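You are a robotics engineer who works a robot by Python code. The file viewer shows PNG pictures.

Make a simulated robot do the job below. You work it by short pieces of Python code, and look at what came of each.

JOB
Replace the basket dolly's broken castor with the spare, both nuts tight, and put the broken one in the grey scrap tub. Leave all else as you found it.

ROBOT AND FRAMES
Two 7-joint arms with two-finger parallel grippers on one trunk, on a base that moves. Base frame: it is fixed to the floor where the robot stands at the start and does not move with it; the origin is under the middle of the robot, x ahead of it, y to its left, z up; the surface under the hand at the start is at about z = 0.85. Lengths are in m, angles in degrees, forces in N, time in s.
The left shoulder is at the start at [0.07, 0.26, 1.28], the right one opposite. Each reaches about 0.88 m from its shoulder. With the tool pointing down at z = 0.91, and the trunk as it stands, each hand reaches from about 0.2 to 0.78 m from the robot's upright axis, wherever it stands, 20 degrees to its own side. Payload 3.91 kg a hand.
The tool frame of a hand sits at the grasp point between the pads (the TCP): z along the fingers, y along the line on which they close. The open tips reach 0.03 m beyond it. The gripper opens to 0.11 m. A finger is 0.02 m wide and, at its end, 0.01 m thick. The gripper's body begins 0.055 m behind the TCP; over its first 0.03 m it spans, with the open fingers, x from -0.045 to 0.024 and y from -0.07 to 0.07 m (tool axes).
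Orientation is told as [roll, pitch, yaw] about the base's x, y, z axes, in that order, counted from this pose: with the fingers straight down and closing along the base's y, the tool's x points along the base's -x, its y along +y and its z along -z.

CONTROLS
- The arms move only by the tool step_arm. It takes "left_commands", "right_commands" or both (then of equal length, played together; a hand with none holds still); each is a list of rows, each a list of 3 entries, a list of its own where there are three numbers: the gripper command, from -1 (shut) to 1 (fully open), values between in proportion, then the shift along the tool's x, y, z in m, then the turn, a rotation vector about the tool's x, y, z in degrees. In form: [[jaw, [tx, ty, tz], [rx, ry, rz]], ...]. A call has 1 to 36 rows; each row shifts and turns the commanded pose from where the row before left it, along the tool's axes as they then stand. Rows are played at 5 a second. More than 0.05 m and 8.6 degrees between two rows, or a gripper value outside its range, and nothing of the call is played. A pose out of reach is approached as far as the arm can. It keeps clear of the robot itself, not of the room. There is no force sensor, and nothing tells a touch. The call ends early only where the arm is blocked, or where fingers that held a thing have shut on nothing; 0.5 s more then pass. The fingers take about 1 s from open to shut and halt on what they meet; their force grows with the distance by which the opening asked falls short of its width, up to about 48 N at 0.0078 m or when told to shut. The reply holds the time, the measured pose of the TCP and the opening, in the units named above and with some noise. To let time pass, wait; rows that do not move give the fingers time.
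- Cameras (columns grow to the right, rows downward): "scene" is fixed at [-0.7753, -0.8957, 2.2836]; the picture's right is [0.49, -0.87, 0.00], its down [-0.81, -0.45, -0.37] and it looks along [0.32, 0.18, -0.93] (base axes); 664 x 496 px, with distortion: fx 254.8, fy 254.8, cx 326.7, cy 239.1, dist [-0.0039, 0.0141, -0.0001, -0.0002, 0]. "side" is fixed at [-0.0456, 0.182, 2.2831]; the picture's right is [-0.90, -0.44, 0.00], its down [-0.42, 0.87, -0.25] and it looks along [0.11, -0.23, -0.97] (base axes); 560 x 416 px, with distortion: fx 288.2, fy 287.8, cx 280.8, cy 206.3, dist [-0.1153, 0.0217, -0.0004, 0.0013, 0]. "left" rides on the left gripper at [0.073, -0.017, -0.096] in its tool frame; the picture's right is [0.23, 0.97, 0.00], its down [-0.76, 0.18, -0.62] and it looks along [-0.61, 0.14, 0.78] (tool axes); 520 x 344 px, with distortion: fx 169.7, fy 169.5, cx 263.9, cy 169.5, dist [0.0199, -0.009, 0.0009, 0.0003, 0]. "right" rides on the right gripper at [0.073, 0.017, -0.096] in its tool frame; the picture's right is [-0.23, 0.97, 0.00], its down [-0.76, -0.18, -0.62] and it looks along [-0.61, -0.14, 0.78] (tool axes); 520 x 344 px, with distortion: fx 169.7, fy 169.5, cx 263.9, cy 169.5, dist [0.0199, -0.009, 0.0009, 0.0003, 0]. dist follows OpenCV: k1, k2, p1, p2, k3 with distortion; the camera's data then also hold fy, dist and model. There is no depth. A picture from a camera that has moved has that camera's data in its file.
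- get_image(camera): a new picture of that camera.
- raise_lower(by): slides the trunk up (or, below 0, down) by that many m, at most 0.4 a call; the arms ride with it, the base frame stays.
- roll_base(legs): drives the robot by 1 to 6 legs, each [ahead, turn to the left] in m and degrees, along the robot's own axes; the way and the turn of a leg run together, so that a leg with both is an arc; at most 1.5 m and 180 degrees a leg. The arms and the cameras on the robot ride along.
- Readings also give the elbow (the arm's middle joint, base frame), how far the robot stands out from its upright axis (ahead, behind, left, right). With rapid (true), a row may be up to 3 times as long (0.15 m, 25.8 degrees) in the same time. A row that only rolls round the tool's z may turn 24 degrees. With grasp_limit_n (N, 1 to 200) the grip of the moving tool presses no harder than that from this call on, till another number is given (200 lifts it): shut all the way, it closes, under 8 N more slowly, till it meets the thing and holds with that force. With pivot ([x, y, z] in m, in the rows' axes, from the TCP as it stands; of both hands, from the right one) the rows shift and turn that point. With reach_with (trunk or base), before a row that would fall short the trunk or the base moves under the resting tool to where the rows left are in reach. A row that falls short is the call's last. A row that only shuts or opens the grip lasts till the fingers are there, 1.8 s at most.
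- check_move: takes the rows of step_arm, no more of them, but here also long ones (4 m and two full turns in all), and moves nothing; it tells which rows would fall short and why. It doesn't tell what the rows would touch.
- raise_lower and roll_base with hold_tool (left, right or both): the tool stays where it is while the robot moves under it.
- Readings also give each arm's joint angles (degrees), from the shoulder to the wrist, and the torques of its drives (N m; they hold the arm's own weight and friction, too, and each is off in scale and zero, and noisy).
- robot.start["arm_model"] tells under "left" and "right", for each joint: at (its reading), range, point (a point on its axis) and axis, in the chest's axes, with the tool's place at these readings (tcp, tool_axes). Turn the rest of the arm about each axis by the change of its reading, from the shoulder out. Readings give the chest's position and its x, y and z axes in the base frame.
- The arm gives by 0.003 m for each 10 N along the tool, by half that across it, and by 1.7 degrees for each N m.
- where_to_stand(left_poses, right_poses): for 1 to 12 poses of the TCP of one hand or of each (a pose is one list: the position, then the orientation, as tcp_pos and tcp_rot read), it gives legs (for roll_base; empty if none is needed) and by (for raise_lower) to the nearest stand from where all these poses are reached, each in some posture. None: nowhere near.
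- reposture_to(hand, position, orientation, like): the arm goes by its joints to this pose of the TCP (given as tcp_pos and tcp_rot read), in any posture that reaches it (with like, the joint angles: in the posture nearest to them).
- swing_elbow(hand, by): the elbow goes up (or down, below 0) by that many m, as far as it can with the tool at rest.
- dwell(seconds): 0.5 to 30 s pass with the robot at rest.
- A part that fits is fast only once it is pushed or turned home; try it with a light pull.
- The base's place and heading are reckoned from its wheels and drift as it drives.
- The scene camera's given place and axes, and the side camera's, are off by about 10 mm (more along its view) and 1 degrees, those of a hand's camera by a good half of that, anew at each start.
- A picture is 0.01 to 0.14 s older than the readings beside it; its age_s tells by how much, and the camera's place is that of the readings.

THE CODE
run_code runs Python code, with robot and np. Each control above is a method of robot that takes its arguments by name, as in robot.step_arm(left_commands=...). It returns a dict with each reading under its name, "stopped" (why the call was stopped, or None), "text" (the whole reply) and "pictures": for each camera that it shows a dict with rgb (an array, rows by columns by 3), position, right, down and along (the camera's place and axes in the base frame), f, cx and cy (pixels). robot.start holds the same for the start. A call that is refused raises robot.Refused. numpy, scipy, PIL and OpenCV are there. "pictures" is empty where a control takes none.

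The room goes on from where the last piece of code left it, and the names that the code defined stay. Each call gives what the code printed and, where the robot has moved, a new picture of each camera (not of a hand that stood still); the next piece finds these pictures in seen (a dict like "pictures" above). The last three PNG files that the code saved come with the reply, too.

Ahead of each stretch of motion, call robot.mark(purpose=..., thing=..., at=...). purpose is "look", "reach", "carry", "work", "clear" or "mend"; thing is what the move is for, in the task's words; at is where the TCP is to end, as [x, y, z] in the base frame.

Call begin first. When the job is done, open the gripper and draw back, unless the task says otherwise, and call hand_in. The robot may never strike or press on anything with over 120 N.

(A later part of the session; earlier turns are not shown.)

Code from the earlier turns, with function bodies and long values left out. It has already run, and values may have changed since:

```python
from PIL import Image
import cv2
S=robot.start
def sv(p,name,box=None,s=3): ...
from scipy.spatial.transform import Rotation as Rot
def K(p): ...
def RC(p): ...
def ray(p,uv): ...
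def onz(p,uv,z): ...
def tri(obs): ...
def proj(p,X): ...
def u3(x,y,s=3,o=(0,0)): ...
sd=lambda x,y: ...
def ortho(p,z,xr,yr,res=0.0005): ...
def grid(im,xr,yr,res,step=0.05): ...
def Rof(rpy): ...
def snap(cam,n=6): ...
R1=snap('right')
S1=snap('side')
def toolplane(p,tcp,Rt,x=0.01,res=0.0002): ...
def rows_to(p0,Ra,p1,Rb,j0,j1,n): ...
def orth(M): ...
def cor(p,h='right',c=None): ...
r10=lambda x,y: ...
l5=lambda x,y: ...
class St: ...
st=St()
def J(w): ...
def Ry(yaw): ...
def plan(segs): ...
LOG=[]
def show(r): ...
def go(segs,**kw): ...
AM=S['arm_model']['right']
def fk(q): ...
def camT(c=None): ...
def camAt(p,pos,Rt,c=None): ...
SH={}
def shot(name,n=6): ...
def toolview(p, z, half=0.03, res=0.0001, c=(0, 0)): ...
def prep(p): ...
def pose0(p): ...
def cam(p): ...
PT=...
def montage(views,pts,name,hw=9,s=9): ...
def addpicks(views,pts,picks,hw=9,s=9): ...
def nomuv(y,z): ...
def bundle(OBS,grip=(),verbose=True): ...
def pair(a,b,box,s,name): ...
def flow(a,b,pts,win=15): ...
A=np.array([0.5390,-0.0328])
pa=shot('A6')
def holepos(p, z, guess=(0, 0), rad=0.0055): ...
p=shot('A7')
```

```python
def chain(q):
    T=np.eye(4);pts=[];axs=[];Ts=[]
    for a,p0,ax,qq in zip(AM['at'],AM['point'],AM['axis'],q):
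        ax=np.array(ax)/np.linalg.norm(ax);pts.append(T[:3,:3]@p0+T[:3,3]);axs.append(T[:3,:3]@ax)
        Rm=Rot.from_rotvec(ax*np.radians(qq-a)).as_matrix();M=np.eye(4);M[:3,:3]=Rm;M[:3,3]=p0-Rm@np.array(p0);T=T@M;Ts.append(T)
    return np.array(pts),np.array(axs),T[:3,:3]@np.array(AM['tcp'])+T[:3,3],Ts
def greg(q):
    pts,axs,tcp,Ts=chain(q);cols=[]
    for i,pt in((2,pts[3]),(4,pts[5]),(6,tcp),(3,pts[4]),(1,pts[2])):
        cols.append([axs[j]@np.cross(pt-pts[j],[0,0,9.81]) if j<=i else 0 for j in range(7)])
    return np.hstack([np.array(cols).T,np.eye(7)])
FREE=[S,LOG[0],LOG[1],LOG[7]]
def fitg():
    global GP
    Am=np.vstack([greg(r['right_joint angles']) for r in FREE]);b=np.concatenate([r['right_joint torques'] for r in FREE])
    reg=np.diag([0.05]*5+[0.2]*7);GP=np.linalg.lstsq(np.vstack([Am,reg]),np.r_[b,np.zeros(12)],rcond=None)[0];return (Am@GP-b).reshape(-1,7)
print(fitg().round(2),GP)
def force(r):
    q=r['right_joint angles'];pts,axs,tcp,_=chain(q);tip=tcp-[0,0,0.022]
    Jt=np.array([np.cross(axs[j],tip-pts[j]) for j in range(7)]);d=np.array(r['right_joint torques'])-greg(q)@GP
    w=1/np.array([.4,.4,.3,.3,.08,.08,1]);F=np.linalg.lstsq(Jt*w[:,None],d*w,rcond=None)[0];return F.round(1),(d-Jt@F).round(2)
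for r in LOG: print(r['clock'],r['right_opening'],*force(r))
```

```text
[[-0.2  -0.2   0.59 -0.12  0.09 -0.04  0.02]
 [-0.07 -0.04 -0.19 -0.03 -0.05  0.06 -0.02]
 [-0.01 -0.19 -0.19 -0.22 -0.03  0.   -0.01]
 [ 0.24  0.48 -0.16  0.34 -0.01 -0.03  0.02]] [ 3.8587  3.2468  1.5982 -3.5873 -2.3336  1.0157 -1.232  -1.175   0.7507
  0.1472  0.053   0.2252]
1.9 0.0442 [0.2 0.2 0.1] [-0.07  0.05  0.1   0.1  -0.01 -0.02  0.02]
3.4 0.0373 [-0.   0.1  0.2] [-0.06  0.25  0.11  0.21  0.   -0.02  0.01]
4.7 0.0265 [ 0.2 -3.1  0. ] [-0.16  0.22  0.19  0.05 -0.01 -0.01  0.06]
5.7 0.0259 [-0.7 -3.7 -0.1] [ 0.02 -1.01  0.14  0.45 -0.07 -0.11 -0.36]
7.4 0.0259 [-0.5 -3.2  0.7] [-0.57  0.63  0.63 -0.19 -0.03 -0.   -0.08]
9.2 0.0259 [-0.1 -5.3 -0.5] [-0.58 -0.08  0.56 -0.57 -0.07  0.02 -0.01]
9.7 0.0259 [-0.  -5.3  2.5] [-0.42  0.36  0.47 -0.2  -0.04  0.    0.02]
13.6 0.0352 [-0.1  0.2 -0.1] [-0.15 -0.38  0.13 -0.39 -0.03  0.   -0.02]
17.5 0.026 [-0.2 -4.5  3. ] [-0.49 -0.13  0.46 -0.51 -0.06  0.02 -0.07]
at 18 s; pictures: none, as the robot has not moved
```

```python
st.p=st.p+[0.0003,-0.0018,0]
A=np.array([0.5393,-0.0330])
_show=show
def show(r):
    print('t',r['clock'],'stop',r['stopped'],'pos',r['right_tcp_pos'],'rot',r['right_tcp_rot'],'open',r['right_opening'],'| cmd',st.p,st.yaw)
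    print('   q',r['right_joint angles'],'tau',r['right_joint torques'],'F',force(r)[0])
r=go([([*A,0.920],None,None,1)]);p=shot('A8')
print(flow(SH['A7'],p,[(254,156),(232,127),(422,53),(415,98),(352,179),(14,188)],11))
```

```text
t 18.0 stop None pos [0.539, -0.0333, 0.9154] rot [-0.2, 0.2, -22.0] open 0.026 | cmd [ 0.5393 -0.033   0.92  ] 338
   q [99.7, -5.3, -132.8, 81.4, -47.8, 15.6, -159.1] tau [21.84, 0.74, 2.17, -2.24, -0.55, 0.05, 0.26] F [ 0.2 -2.3  6.6]
   A8 tcp by cam [ 0.5402 -0.0327  0.9142] read [ 0.539  -0.0333  0.9154] fk [ 0.538  -0.033   0.9156] rot [ -0.11   0.13 -22.  ]
[[ 0.03 -0.09]
 [ 0.05  0.06]
 [ 0.33  0.02]
 [-0.02  0.15]
 [-0.19 -0.06]
 [ 0.64 -0.35]]
at 18 s; pictures: scene, side
```

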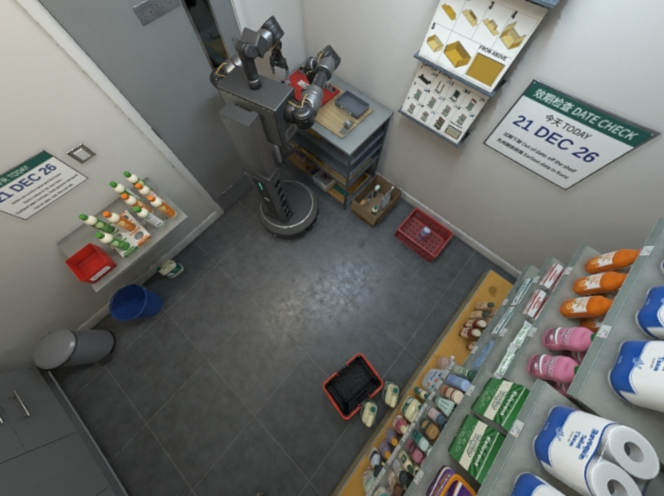

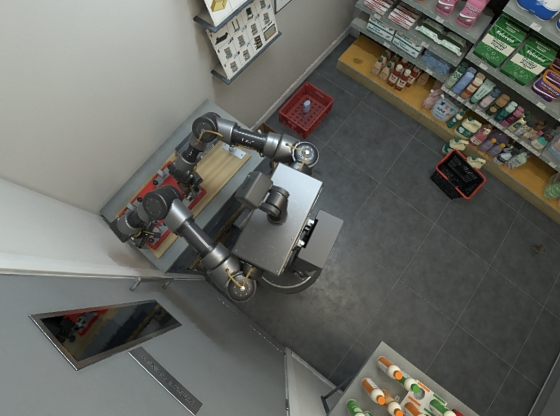

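```python
A=np.array([0.5392,-0.0326])
r=go([([*A,0.9150],None,None,1),(None,None,J(0.035),1),([*A,0.9140],14,None,14)]);pa=shot('A9')
print(holepos(pa,0.0150))
r=go([(None,None,-1,1),([*A,0.9185],338,None,14)]);p=shot('A10')
print(flow(SH['A8'],p,[(254,156),(232,127),(422,53),(415,98),(352,179),(14,188)],11))
Image.fromarray(np.hstack([toolview(pa,0.015),toolview(p,0.015)])).save('a.png')
```

```text
t 21.9 stop None pos [0.5397, -0.034, 0.9136] rot [0.1, -0.2, 13.9] open 0.0351 | cmd [ 0.5392 -0.0326  0.914 ] 14
   q [87.7, 0.9, -108.8, 75.9, -71.1, 2.2, 151.8] tau [19.48, -1.95, 2.17, 0.38, -0.03, 0.15, 0.18] F [-0.5 -0.6  1. ]
   A9 tcp by cam [ 0.5407 -0.0328  0.9138] read [ 0.5397 -0.034   0.9136] fk [ 0.5381 -0.0327  0.9139] rot [ 0.06 -0.13 13.91]
(array([-0.0015, -0.0006]), np.float64(0.00776862628914834))
t 25.9 stop None pos [0.5383, -0.0337, 0.9143] rot [0.0, -0.1, -21.9] open 0.0266 | cmd [ 0.5392 -0.0326  0.9185] 338
   q [100.8, -6.1, -135.0, 82.1, -45.2, 16.3, -157.6] tau [21.61, -0.76, 2.91, -2.58, 0.45, 0.03, 0.25] F [0.5 1.1 5.3]
   A10 tcp by cam [ 0.5394 -0.0334  0.9132] read [ 0.5383 -0.0337  0.9143] fk [ 0.5377 -0.0327  0.9161] rot [  0.04   0.02 -21.93]
[[-0.29  1.24]
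 [-0.36  0.12]
 [ 1.02 -0.64]
 [ 1.04 -0.23]
 [ 0.19  0.11]
 [-2.19  0.67]]
at 26 s; pictures: scene, side, a.png
```

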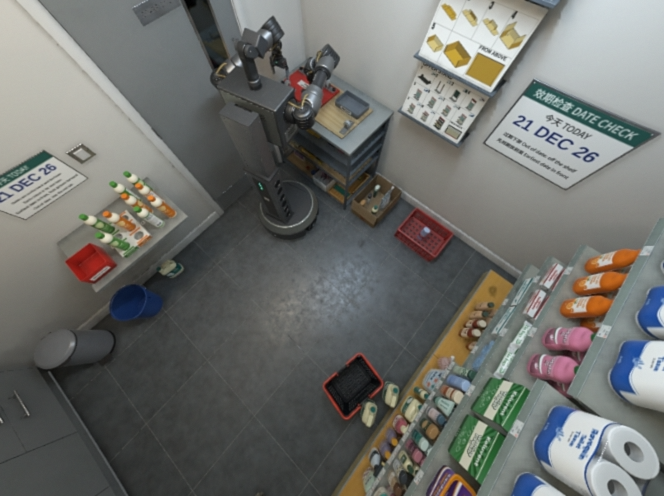

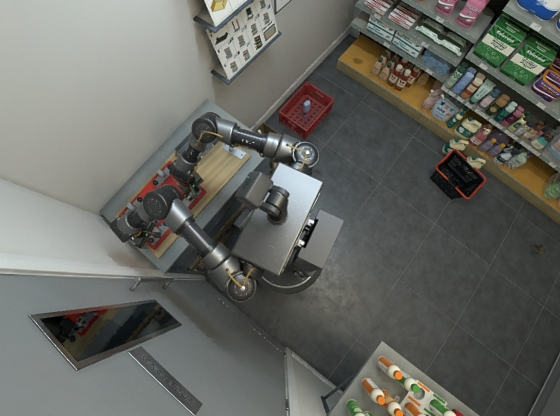

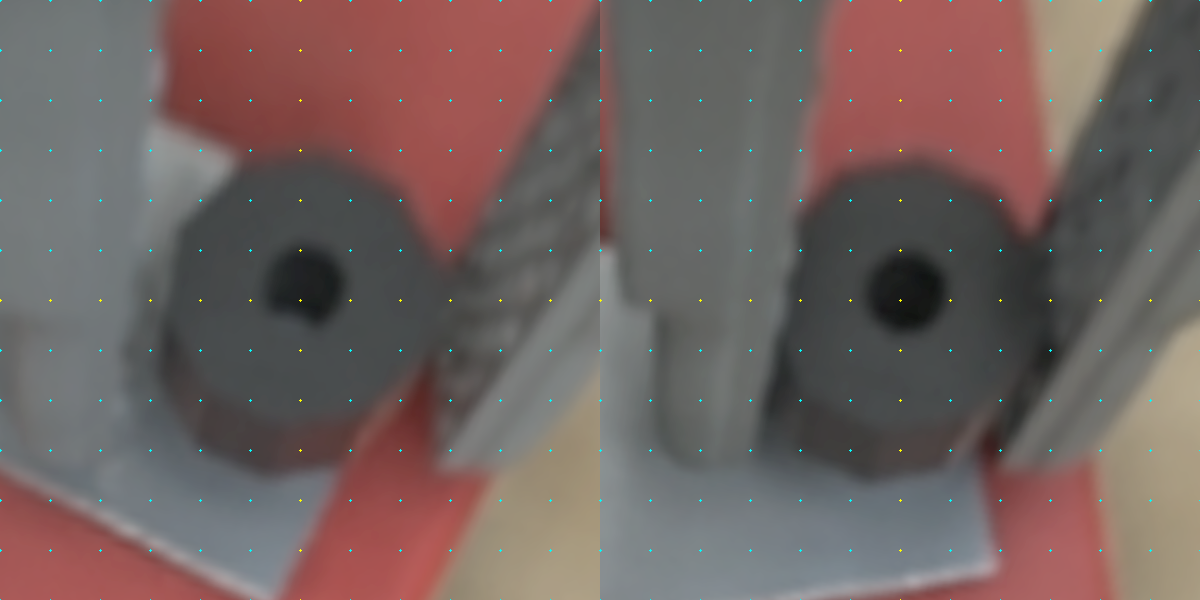

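```python
def unscrew(N,zg,y0=14,y1=338,rise=0.0045):
    r=go([([*N,zg+0.0005],None,None,1),(None,None,J(0.035),1),([*N,zg],y0,None,14),(None,None,-1,1),([*N,zg+rise],y1,None,14)])
    return r,force(r)[0]
nst=3;zg=0.9140
for k in range(3):
    zg+=0.0009;r,F=unscrew(A,zg);nst+=1;p=shot('As%d'%nst,3);print(nst,holepos(p,0.015))
    if F[2]<3 or r['stopped'] or abs(r['right_opening']-0.026)>0.002: break
pair(SH['A10'],p,(180,40,460,200),4,'a.png')
```

```text
t 33.5 stop None pos [0.5396, -0.0333, 0.9156] rot [-0.2, 0.0, -21.9] open 0.0266 | cmd [ 0.5392 -0.0326  0.9194] 338
   q [99.8, -5.4, -132.8, 81.4, -47.9, 15.6, -159.1] tau [21.68, -0.5, 3.47, -1.83, 0.69, -0.05, 0.21] F [0.7 1.9 5.1]
   As4 tcp by cam [ 0.5398 -0.0327  0.9155] read [ 0.5396 -0.0333  0.9156] fk [ 0.5383 -0.0328  0.9164] rot [ -0.23  -0.05 -21.94]
4 (array([-0.0009, -0.0006]), np.float64(0.008009902662280289))
t 40.9 stop None pos [0.5382, -0.0326, 0.9194] rot [0.2, 0.0, -21.7] open 0.0265 | cmd [ 0.5392 -0.0326  0.9203] 338
   q [101.0, -5.8, -134.2, 82.1, -45.9, 16.3, -158.1] tau [18.85, 0.28, 1.62, -0.91, 0.0, 0.13, 0.27] F [-0.4 -0.6  0. ]
   As5 tcp by cam [ 0.5392 -0.0329  0.9188] read [ 0.5382 -0.0326  0.9194] fk [ 0.539  -0.0318  0.9204] rot [  0.08  -0.03 -21.81]
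5 (array([-0.0011, -0.0007]), np.float64(0.008013875631455832))
at 41 s; pictures: scene, right, side, a.png
```

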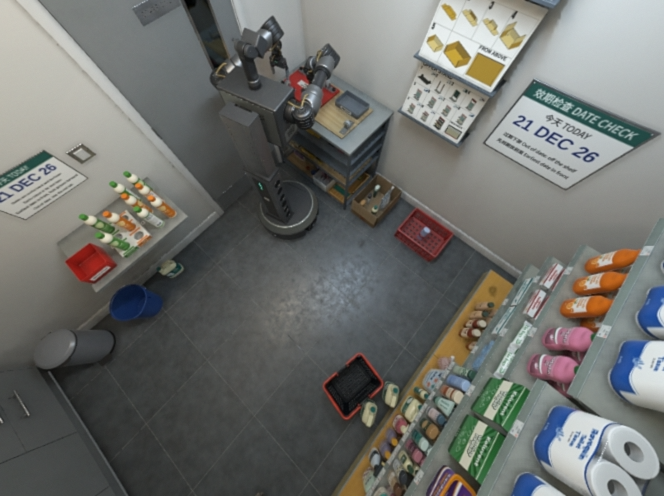

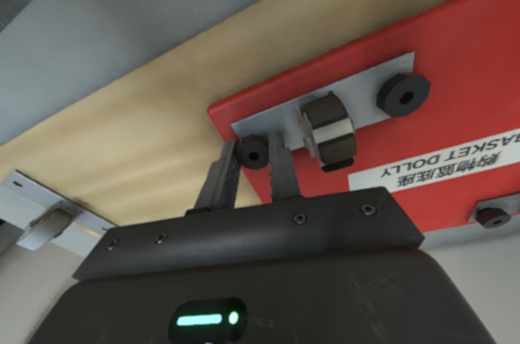

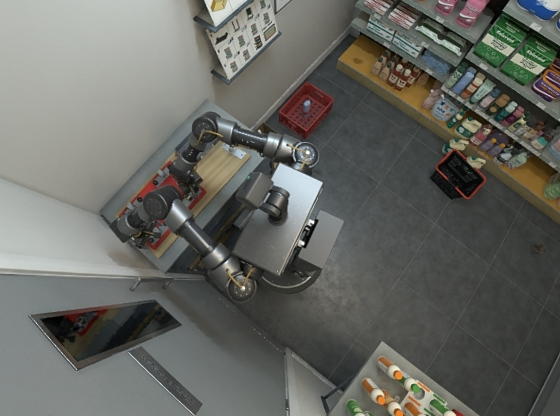

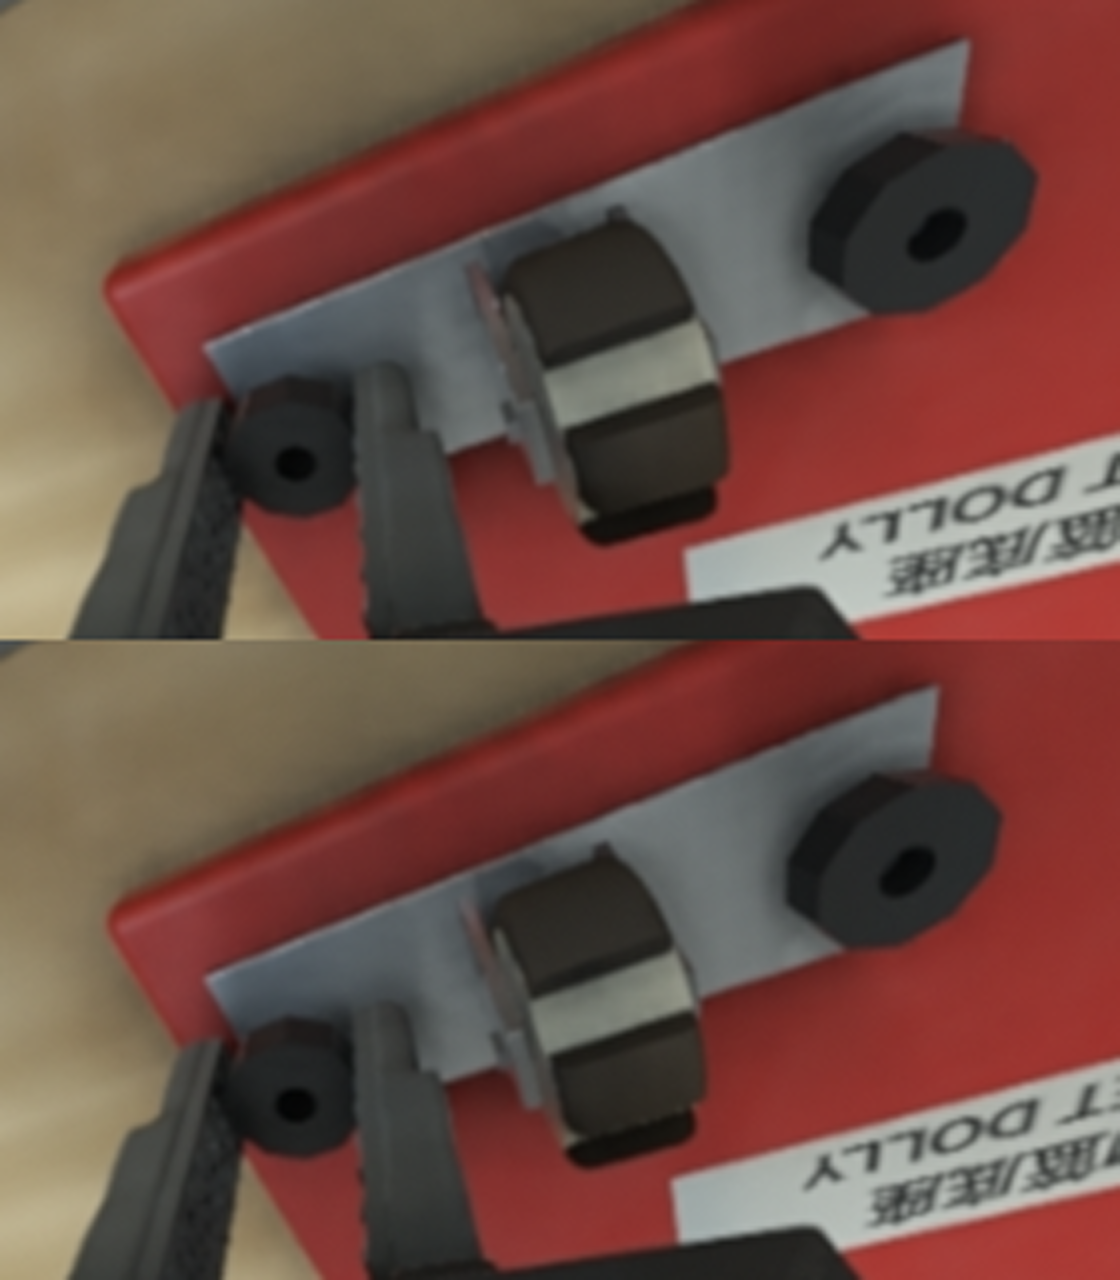

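```python
cR1=cam(R1)
for k,uv in(('sH1',u3(581,240)),('sc1',u3(627,260)),('sc2',u3(551,269))):
    PT[k]=onz(cR1,uv,0.863)
PT['sH2']=onz(cam(SH['As5']),(17,185),0.863)
PT['sH2']=PT['sH1']+[-0.111,0.013,0]
print({k:PT[k] for k in('sH1','sc1','sc2','sH2')})
montage(['R1','R2','A0','A3','A7','As5'],['sH1','sc1','sc2','sH2'],'a.png',hw=14,s=6)
S2=snap('side')
xr,yr=(0.35,0.85),(-0.45,0.0)
Image.fromarray(np.hstack([grid(ortho(S1,0.863,xr,yr,0.0006),xr,yr,0.0006),grid(ortho(cR1,0.863,xr,yr,0.0006),xr,yr,0.0006)])).save('b.png')
```

```text
{'sH1': array([ 0.5368, -0.3271,  0.863 ]), 'sc1': array([ 0.5513, -0.3078,  0.863 ]), 'sc2': array([ 0.546 , -0.3498,  0.863 ]), 'sH2': array([ 0.4258, -0.3141,  0.863 ])}
at 41 s; pictures: a.png, b.png
```

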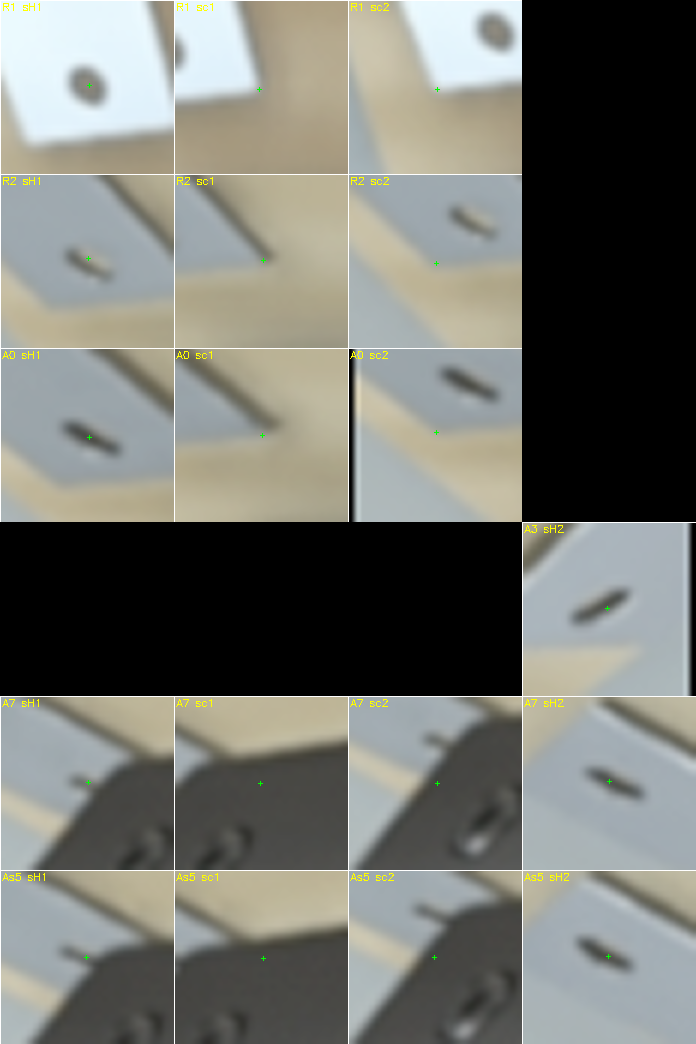

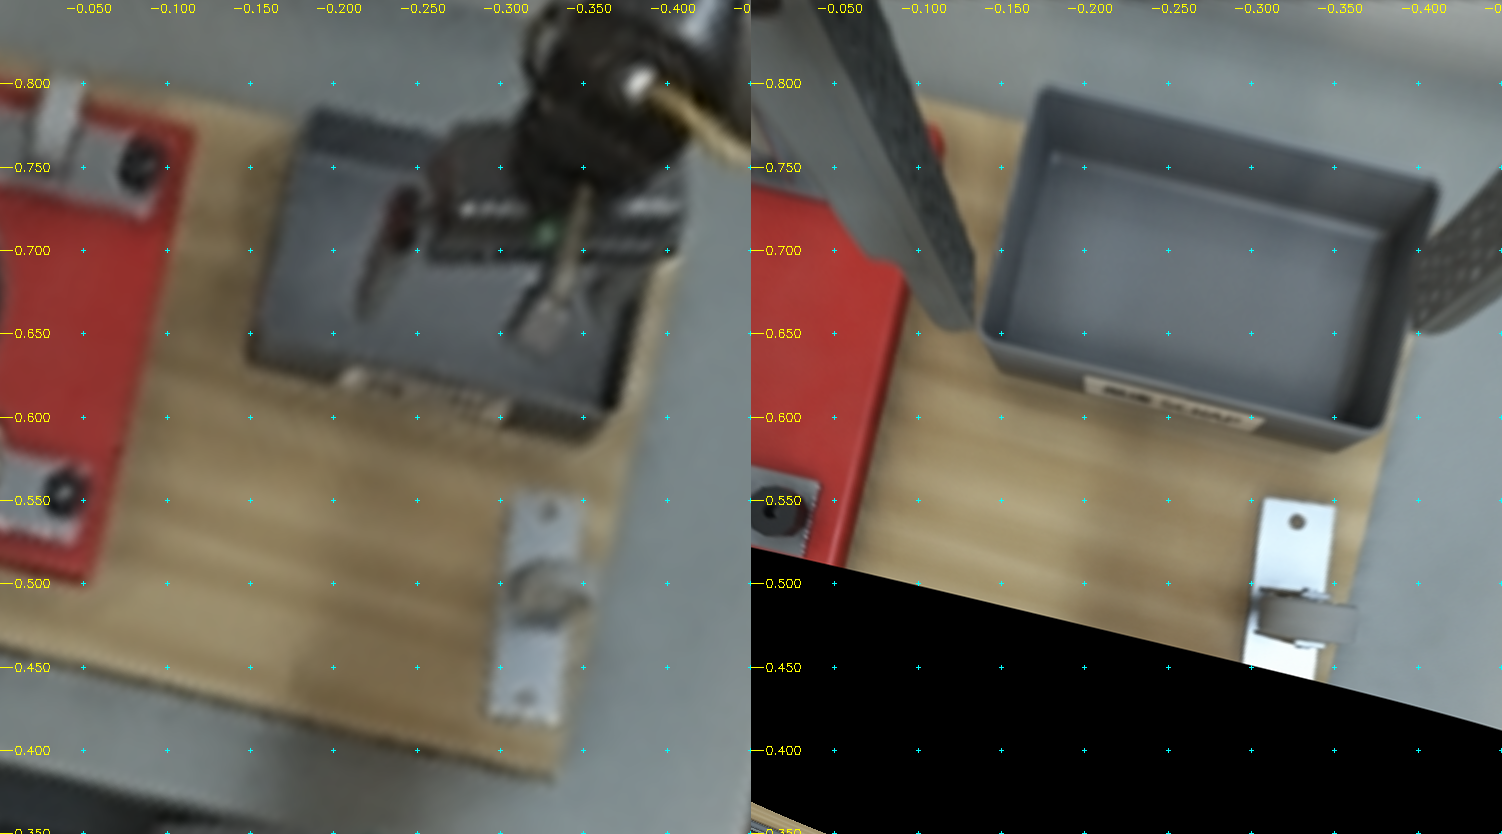

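```python
PA=np.array([0.505,-0.115]);PB=np.array([0.560,-0.125])
robot.mark(purpose='carry',thing='first nut, to the board',at=[*PA,0.891])
r=go([([*A,0.938],None,None,2),([*PA,0.925],181,None,7),([*PA,0.905],158,None,1),([*PA,0.8925],None,None,2)],rapid=True)
p=shot('PA0');print(holepos(p,0.015))
sv(p,'a.png')
xr,yr=(0.535,0.595),(0.045,0.105)
Image.fromarray(np.hstack([grid((255*(ortho(cam(SH[v]),0.8974,xr,yr,0.0001)/255.)**.6).astype(np.uint8),xr,yr,0.0001,0.01) for v in('As5','A3')])).save('b.png')
```

```text
t 43.7 stop None pos [0.504, -0.1148, 0.8904] rot [0.0, 0.3, 158.0] open 0.0265 | cmd [ 0.505  -0.115   0.8925] 158
   q [85.1, 14.3, -108.2, 92.4, -70.9, -5.8, 9.9] tau [17.71, -0.83, 2.83, 1.15, 0.14, 0.02, 0.2] F [ 0.1 -0.1 -0.2]
   PA0 tcp by cam [ 0.5046 -0.1151  0.8906] read [ 0.504  -0.1148  0.8904] fk [ 0.5038 -0.1147  0.8924] rot [  0.04   0.3  158.05]
(array([-0.0009, -0.0008]), np.float64(0.008148585291812237))
at 44 s; pictures: scene, right, side, a.png, b.png
```

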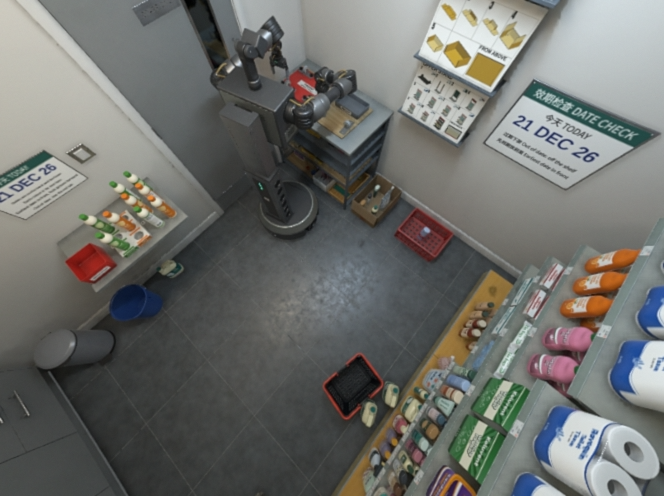

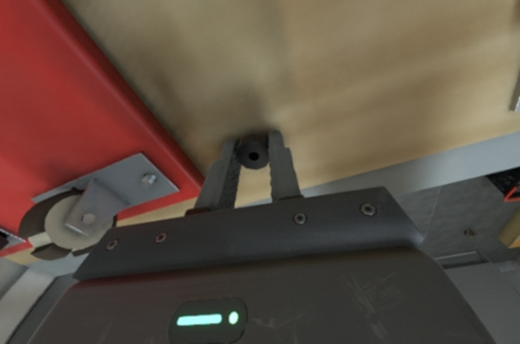

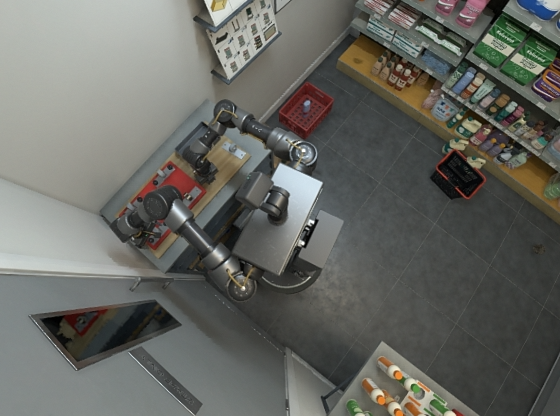

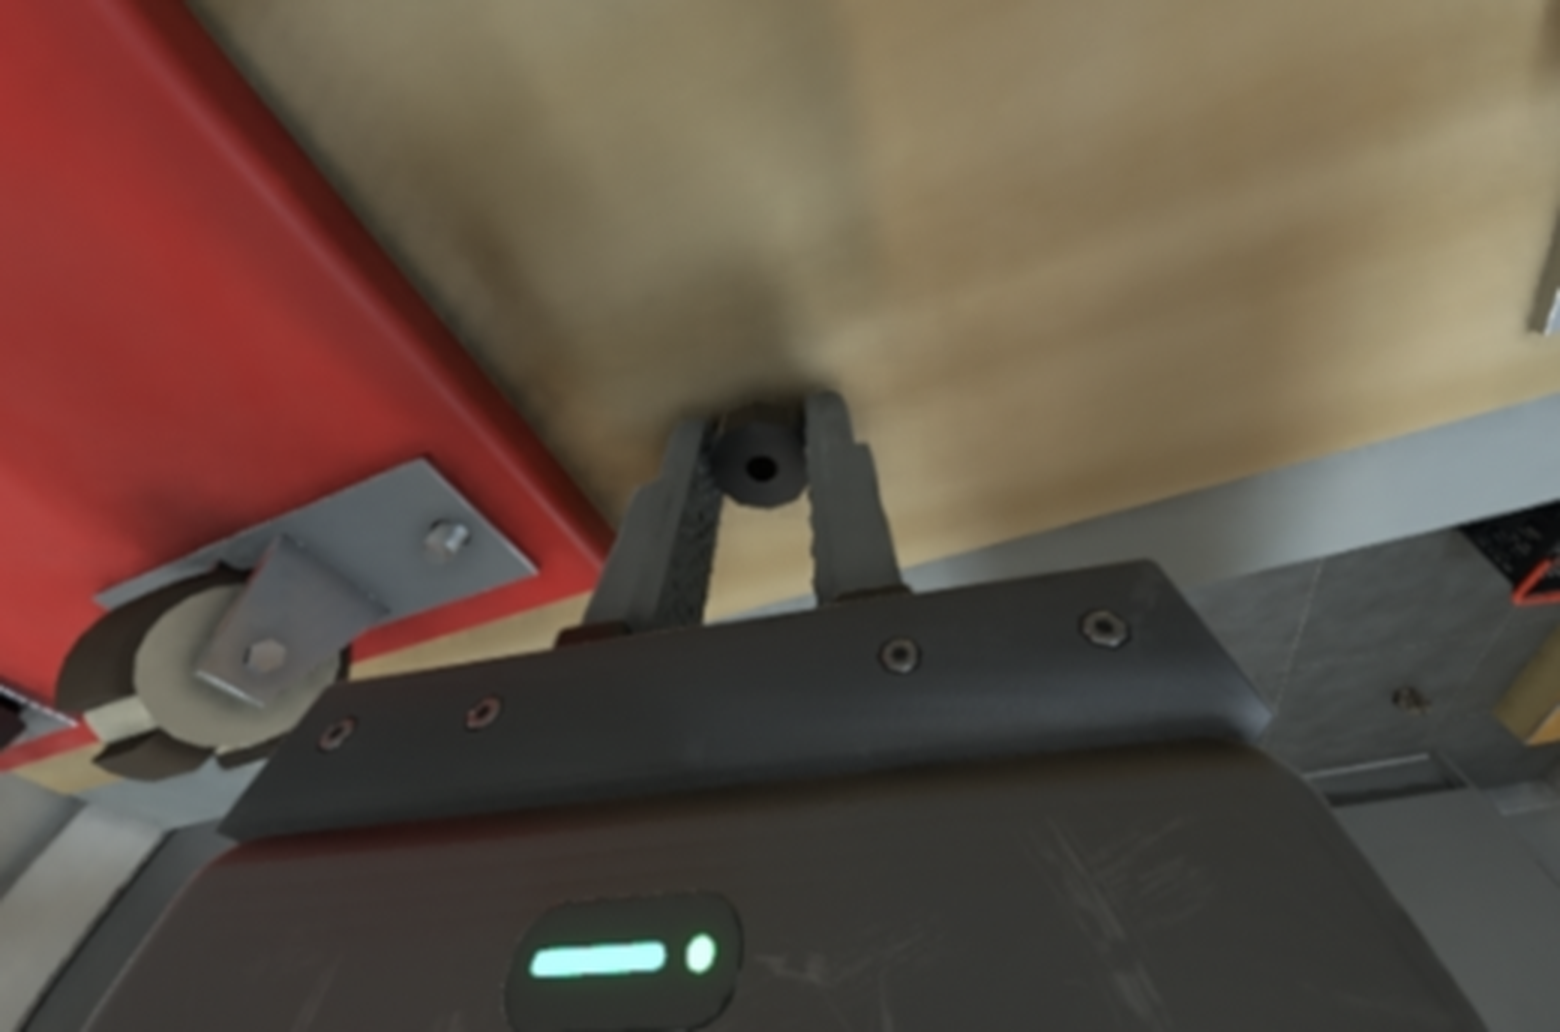

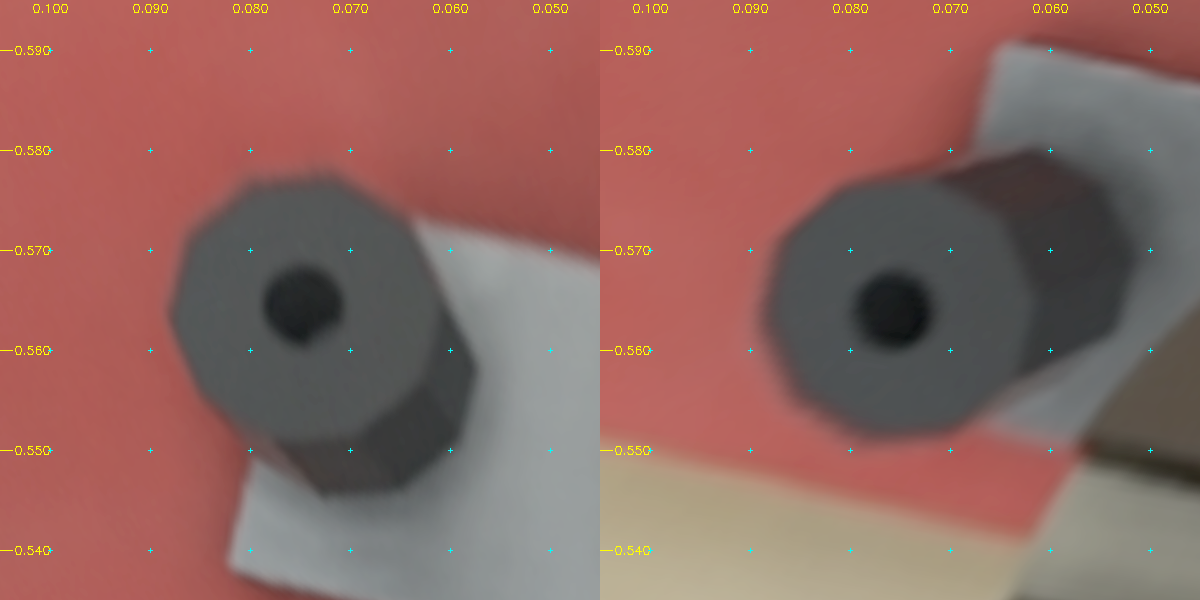

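```python
r=go([([*PA,0.8900],None,None,1)]);p=shot('PA1');print(holepos(p,0.015))
print(flow(SH['PA0'],p,[(254,156),(141,153),(148,181),(179,191)],11))
```

```text
t 44.1 stop None pos [0.5041, -0.1147, 0.8892] rot [0.0, 0.2, 158.1] open 0.0265 | cmd [ 0.505 -0.115  0.89 ] 158
   q [85.0, 14.3, -108.3, 92.1, -70.7, -5.8, 9.6] tau [16.5, -2.18, 2.2, 1.03, 0.21, 0.02, 0.19] F [ 0.   0.4 -3.1]
   PA1 tcp by cam [ 0.5045 -0.1147  0.8895] read [ 0.5041 -0.1147  0.8892] fk [ 0.5048 -0.115   0.8911] rot [  0.01   0.2  158.  ]
(array([-0.0009, -0.0008]), np.float64(0.008139986849376224))
[[ 0.   -0.  ]
 [-0.26  1.04]
 [-0.29  0.98]
 [-0.75  1.13]]
at 44 s; pictures: scene, side
```

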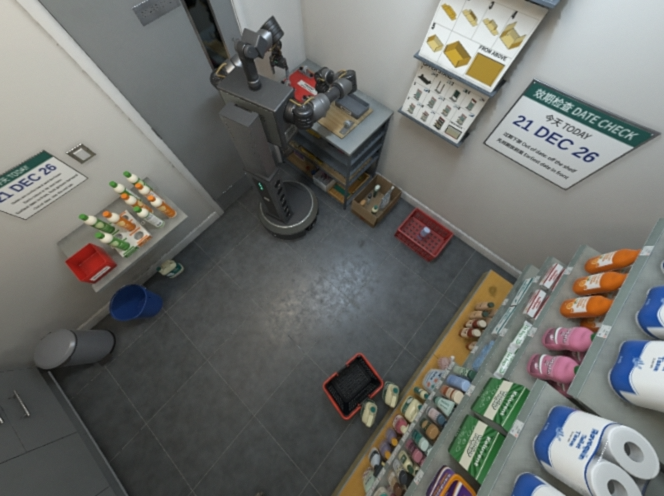

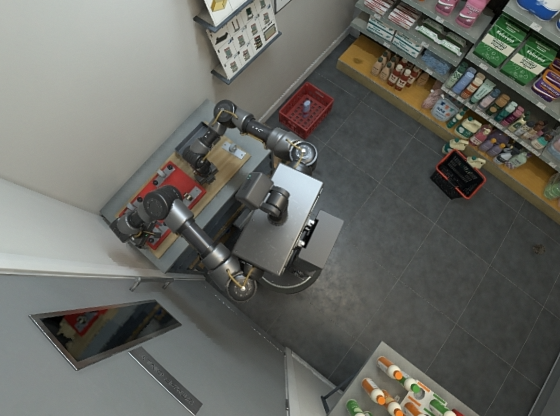

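```python
B=np.array([0.5648,0.0755])
robot.mark(purpose='clear',thing='first nut',at=[*PA,0.925])
r=go([(None,None,J(0.038),1),([*PA,0.925],None,None,2)]);p=shot('PA2');pa=p
robot.mark(purpose='reach',thing='second nut of the broken castor',at=[*B,0.913])
r=go([([0.510,-0.095,0.975],120,None,2),([0.525,-0.045,0.995],85,None,2),([0.558,0.055,0.995],35,None,3),([*B,0.98],23,None,1),([*B,0.945],None,None,2)],rapid=True)
p=shot('B0')
t,Rm=pose0(p);h=holepos(p,t[2]-0.8974);print(h,t+Rm@[*h[0],t[2]-0.8974])
Image.fromarray(np.hstack([toolview(pa,0.015+pose0(pa)[0][2]-0.8895),toolview(p,t[2]-0.8974)])).save('a.png')
```

```text
t 45.5 stop None pos [0.5042, -0.1145, 0.9232] rot [0.0, 0.3, 158.1] open 0.0378 | cmd [ 0.505 -0.115  0.925] 158
   q [90.5, 14.2, -110.7, 95.9, -69.6, -1.8, 13.2] tau [18.22, -0.89, 3.17, 1.47, 0.0, 0.14, 0.31] F [-0.8 -0.4  1.4]
   PA2 tcp by cam [ 0.5056 -0.1151  0.9222] read [ 0.5042 -0.1145  0.9232] fk [ 0.5036 -0.1146  0.9228] rot [ -0.07   0.28 158.02]
t 47.9 stop None pos [0.565, 0.0765, 0.9424] rot [0.2, 0.2, 22.9] open 0.0378 | cmd [0.5648 0.0755 0.945 ] 23
   q [90.7, -20.2, -116.2, 46.5, -70.6, 18.5, 136.9] tau [18.75, -0.59, 1.36, -0.48, 0.11, 0.04, 0.24] F [ 0.  -0.2  0.5]
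   B0 tcp by cam [0.5657 0.0757 0.9435] read [0.565  0.0765 0.9424] fk [0.5641 0.0751 0.9437] rot [ 0.08  0.01 22.8 ]
(array([-0.001 , -0.0001]), np.float64(0.006659349318298728)) [0.5663 0.0765 0.8974]
at 48 s; pictures: scene, right, side, a.png
```

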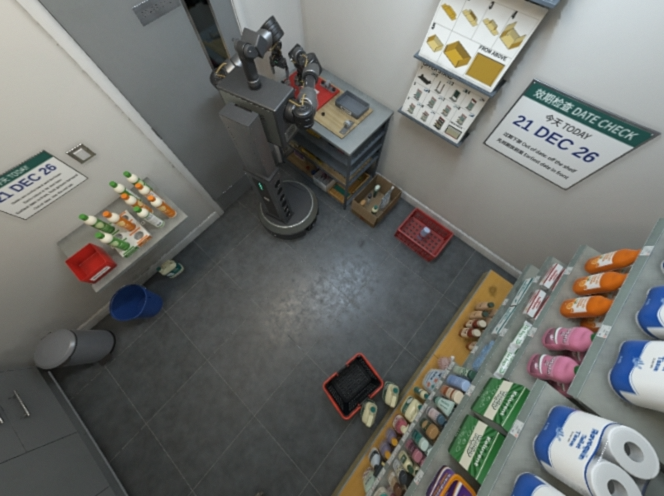

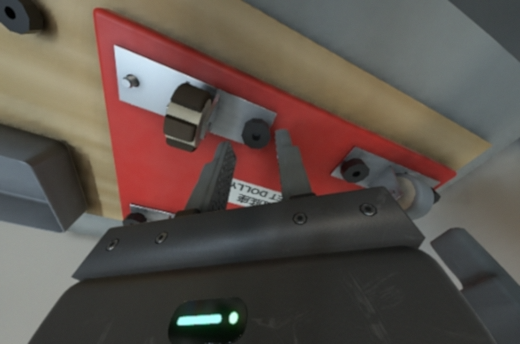

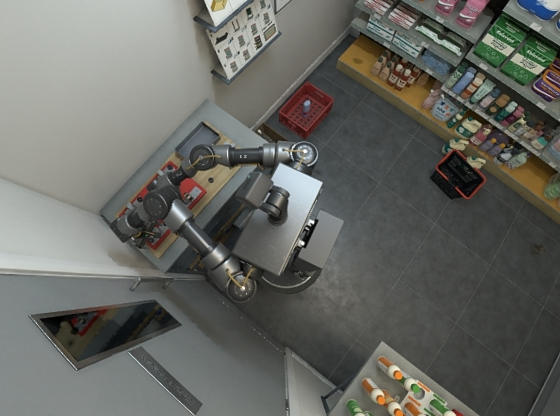

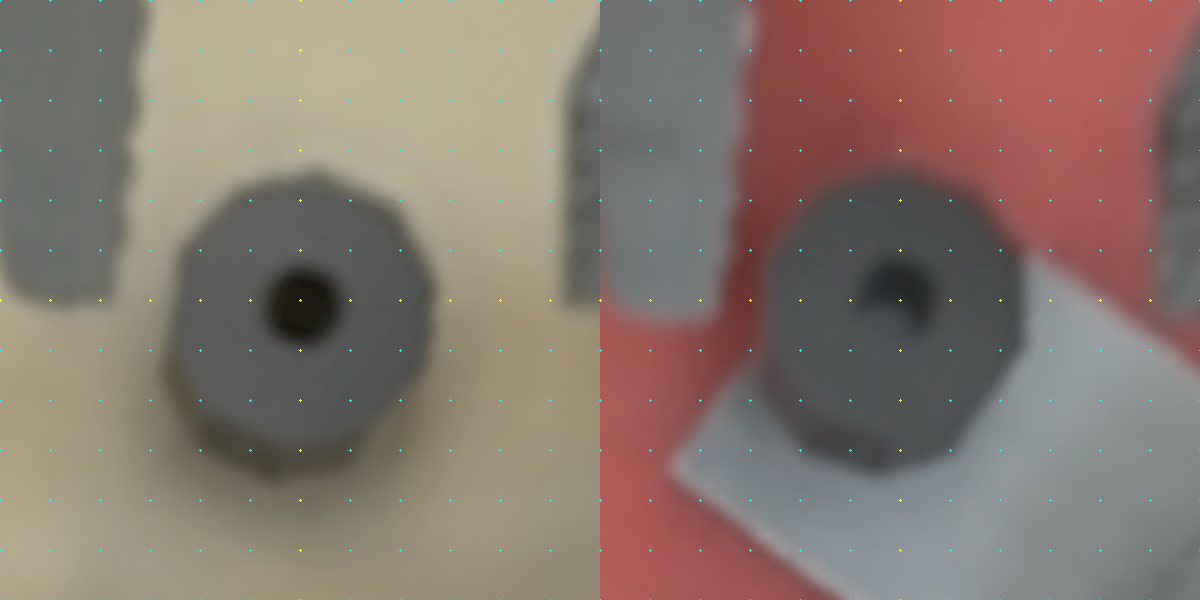

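```python
st.p=st.p+[0,0,-0.0015]
B=np.array([0.5650,0.0757])
r=go([([*B,0.9128],None,J(0.035),3),(None,None,-1,1)]);p0=shot('B1');print(holepos(p0,0.015))
robot.mark(purpose='work',thing='second nut of the broken castor: unscrew',at=[*B,0.92])
r=go([(None,39,None,2),([*B,0.9138],338,None,13)]);p=shot('B2');print(holepos(p,0.015))
L6=snap('left')
Image.fromarray(np.hstack([toolview(p0,0.015),toolview(p,0.015)])).save('a.png');sv(L6,'b.png',(0,0,340,170),4)
```

```text
t 49.6 stop None pos [0.5637, 0.0766, 0.9126] rot [0.2, 0.0, 23.0] open 0.0268 | cmd [0.565  0.0757 0.9128] 23
   q [87.1, -21.6, -118.5, 42.4, -68.6, 18.1, 135.2] tau [18.27, -0.92, 0.23, -1.96, -0.39, -0.1, 0.28] F [ 0.2 -2.1  0.3]
   B1 tcp by cam [0.566  0.0755 0.9122] read [0.5637 0.0766 0.9126] fk [0.5644 0.0763 0.9138] rot [ 0.1   0.14 22.96]
(array([-0.0001, -0.0003]), np.float64(0.006996860760017096))
t 53.1 stop None pos [0.5637, 0.0766, 0.9138] rot [0.0, -0.1, -21.9] open 0.026 | cmd [0.565  0.0757 0.9138] 338
   q [94.1, -23.0, -135.4, 52.6, -51.6, 29.6, -163.4] tau [19.85, -0.69, 0.77, -3.23, 0.23, -0.05, 0.19] F [0.6 0.4 2.1]
   B2 tcp by cam [0.5659 0.0761 0.9144] read [0.5637 0.0766 0.9138] fk [0.564  0.0757 0.9152] rot [  0.02  -0.12 -21.98]
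(array([ 0.0012, -0.0001]), np.float64(0.007685413618034113))
at 53 s; pictures: scene, right, side, a.png, b.png
```

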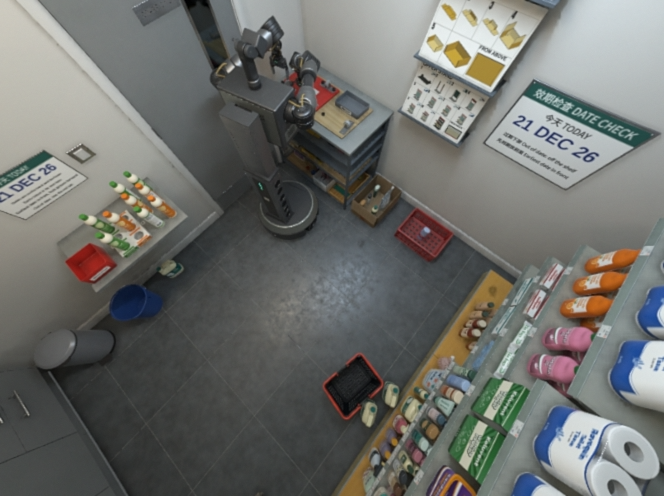

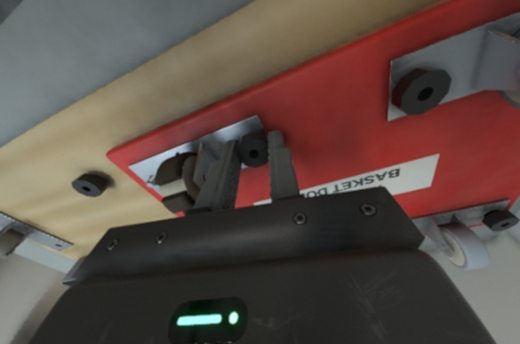

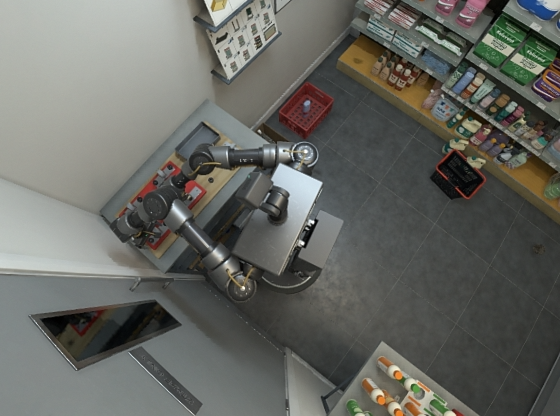

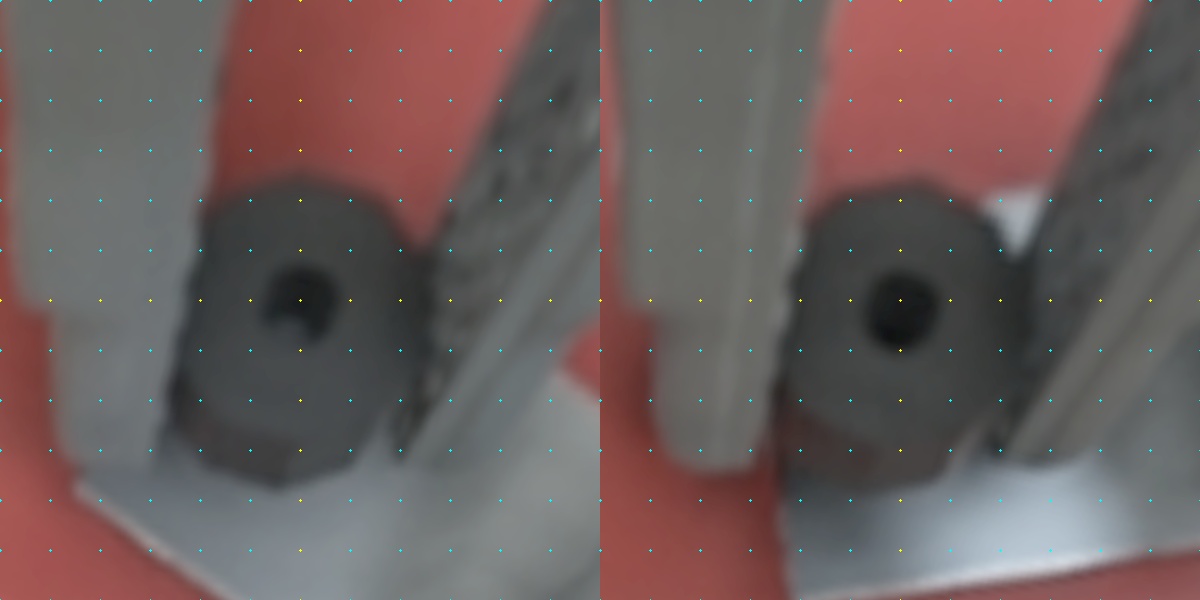

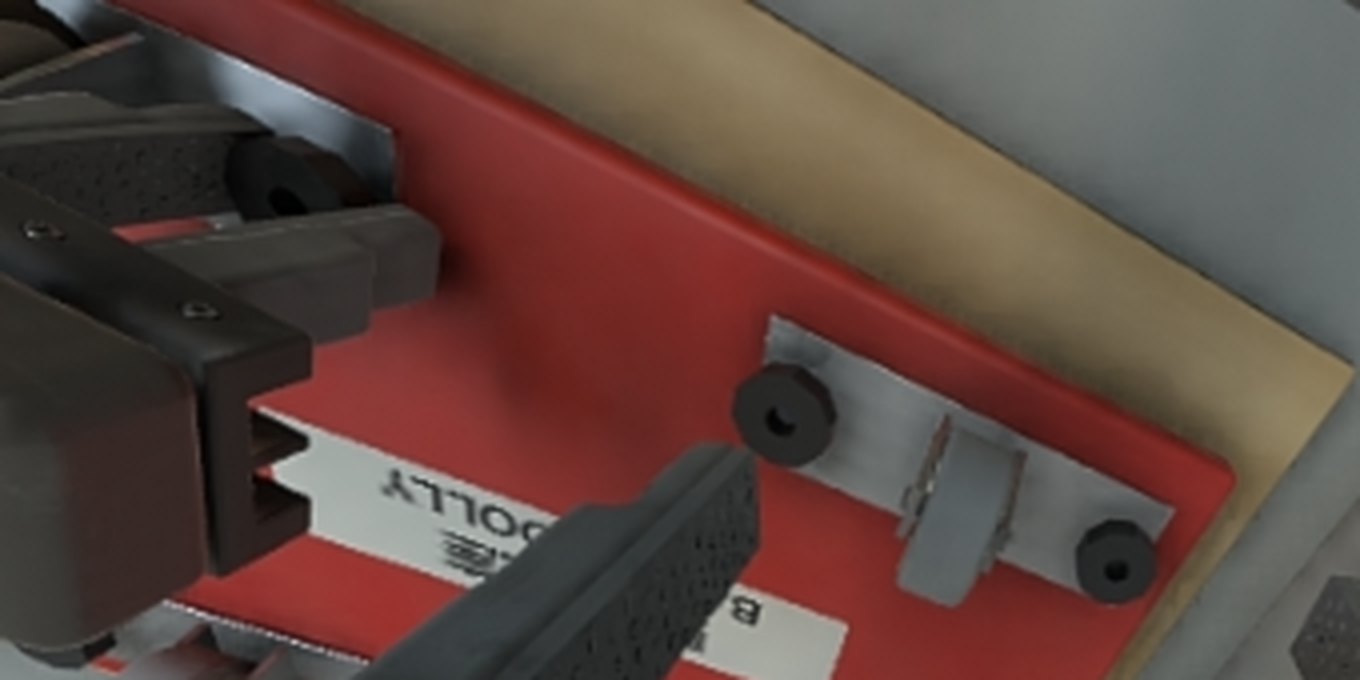

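```python
B=np.array([0.5646,0.0758])
nst=1;zg=0.9125
for k in range(4):
    zg+=0.0008;nst+=1;r,F=unscrew(B,zg,y0=10,rise=0.0012 if nst<4 else 0.004);p=shot('Bs%d'%nst,3);print(nst,holepos(p,0.015))
    if (nst>=4 and F[2]<3) or r['stopped'] or abs(r['right_opening']-0.026)>0.002: break
pair(SH['B2'],p,(60,40,460,220),3,'a.png')
```

```text
t 61.4 stop None pos [0.5647, 0.0762, 0.9153] rot [0.0, -0.1, -21.9] open 0.026 | cmd [0.5646 0.0758 0.9145] 338
   q [94.6, -23.0, -135.9, 53.3, -50.8, 29.9, -162.7] tau [19.55, 0.46, 0.76, -2.17, -0.13, 0.26, 0.34] F [-1.  -1.   2.4]
   Bs2 tcp by cam [0.5648 0.0751 0.9151] read [0.5647 0.0762 0.9153] fk [0.5636 0.0757 0.9165] rot [ -0.14  -0.03 -21.94]
2 (array([ 0.0011, -0.    ]), np.float64(0.007802152435949207))
t 68.8 stop None pos [0.5649, 0.0761, 0.9172] rot [0.1, 0.0, -21.9] open 0.026 | cmd [0.5646 0.0758 0.9153] 338
   q [94.8, -22.9, -135.8, 53.5, -50.8, 30.0, -162.6] tau [19.27, 0.2, 0.93, -2.56, 0.26, 0.04, 0.21] F [0.3 0.4 1. ]
   Bs3 tcp by cam [0.5655 0.076  0.9177] read [0.5649 0.0761 0.9172] fk [0.5636 0.0755 0.918 ] rot [  0.06   0.01 -21.94]
3 (array([0.0012, 0.0001]), np.float64(0.00764305111277226))
t 76.2 stop None pos [0.5648, 0.076, 0.92] rot [-0.3, 0.2, -21.8] open 0.026 | cmd [0.5646 0.0758 0.9189] 338
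   q [95.6, -23.2, -137.0, 54.1, -49.4, 31.2, -161.5] tau [23.46, 1.51, 0.93, -4.0, 0.04, -0.25, 0.18] F [ 1.6 -0.6  8. ]
   Bs4 tcp by cam [0.5658 0.0756 0.9191] read [0.5648 0.076  0.92  ] fk [0.5631 0.076  0.9206] rot [ -0.17   0.24 -21.8 ]
4 (array([0.0009, 0.0002]), np.float64(0.007687070135699226))
t 84.2 stop None pos [0.5637, 0.076, 0.9238] rot [0.0, -0.1, -21.8] open 0.0261 | cmd [0.5646 0.0758 0.9197] 338
   q [95.6, -22.7, -135.2, 54.1, -51.3, 30.0, -162.7] tau [17.84, -0.05, 0.49, -2.52, 0.07, 0.16, 0.17] F [-0.3 -0.2 -1.1]
   Bs5 tcp by cam [0.5651 0.0747 0.9236] read [0.5637 0.076  0.9238] fk [0.5641 0.0755 0.9245] rot [ -0.05  -0.16 -21.87]
5 (array([0.0018, 0.0003]), np.float64(0.007672148600822756))
at 84 s; pictures: scene, right, side, a.png
```

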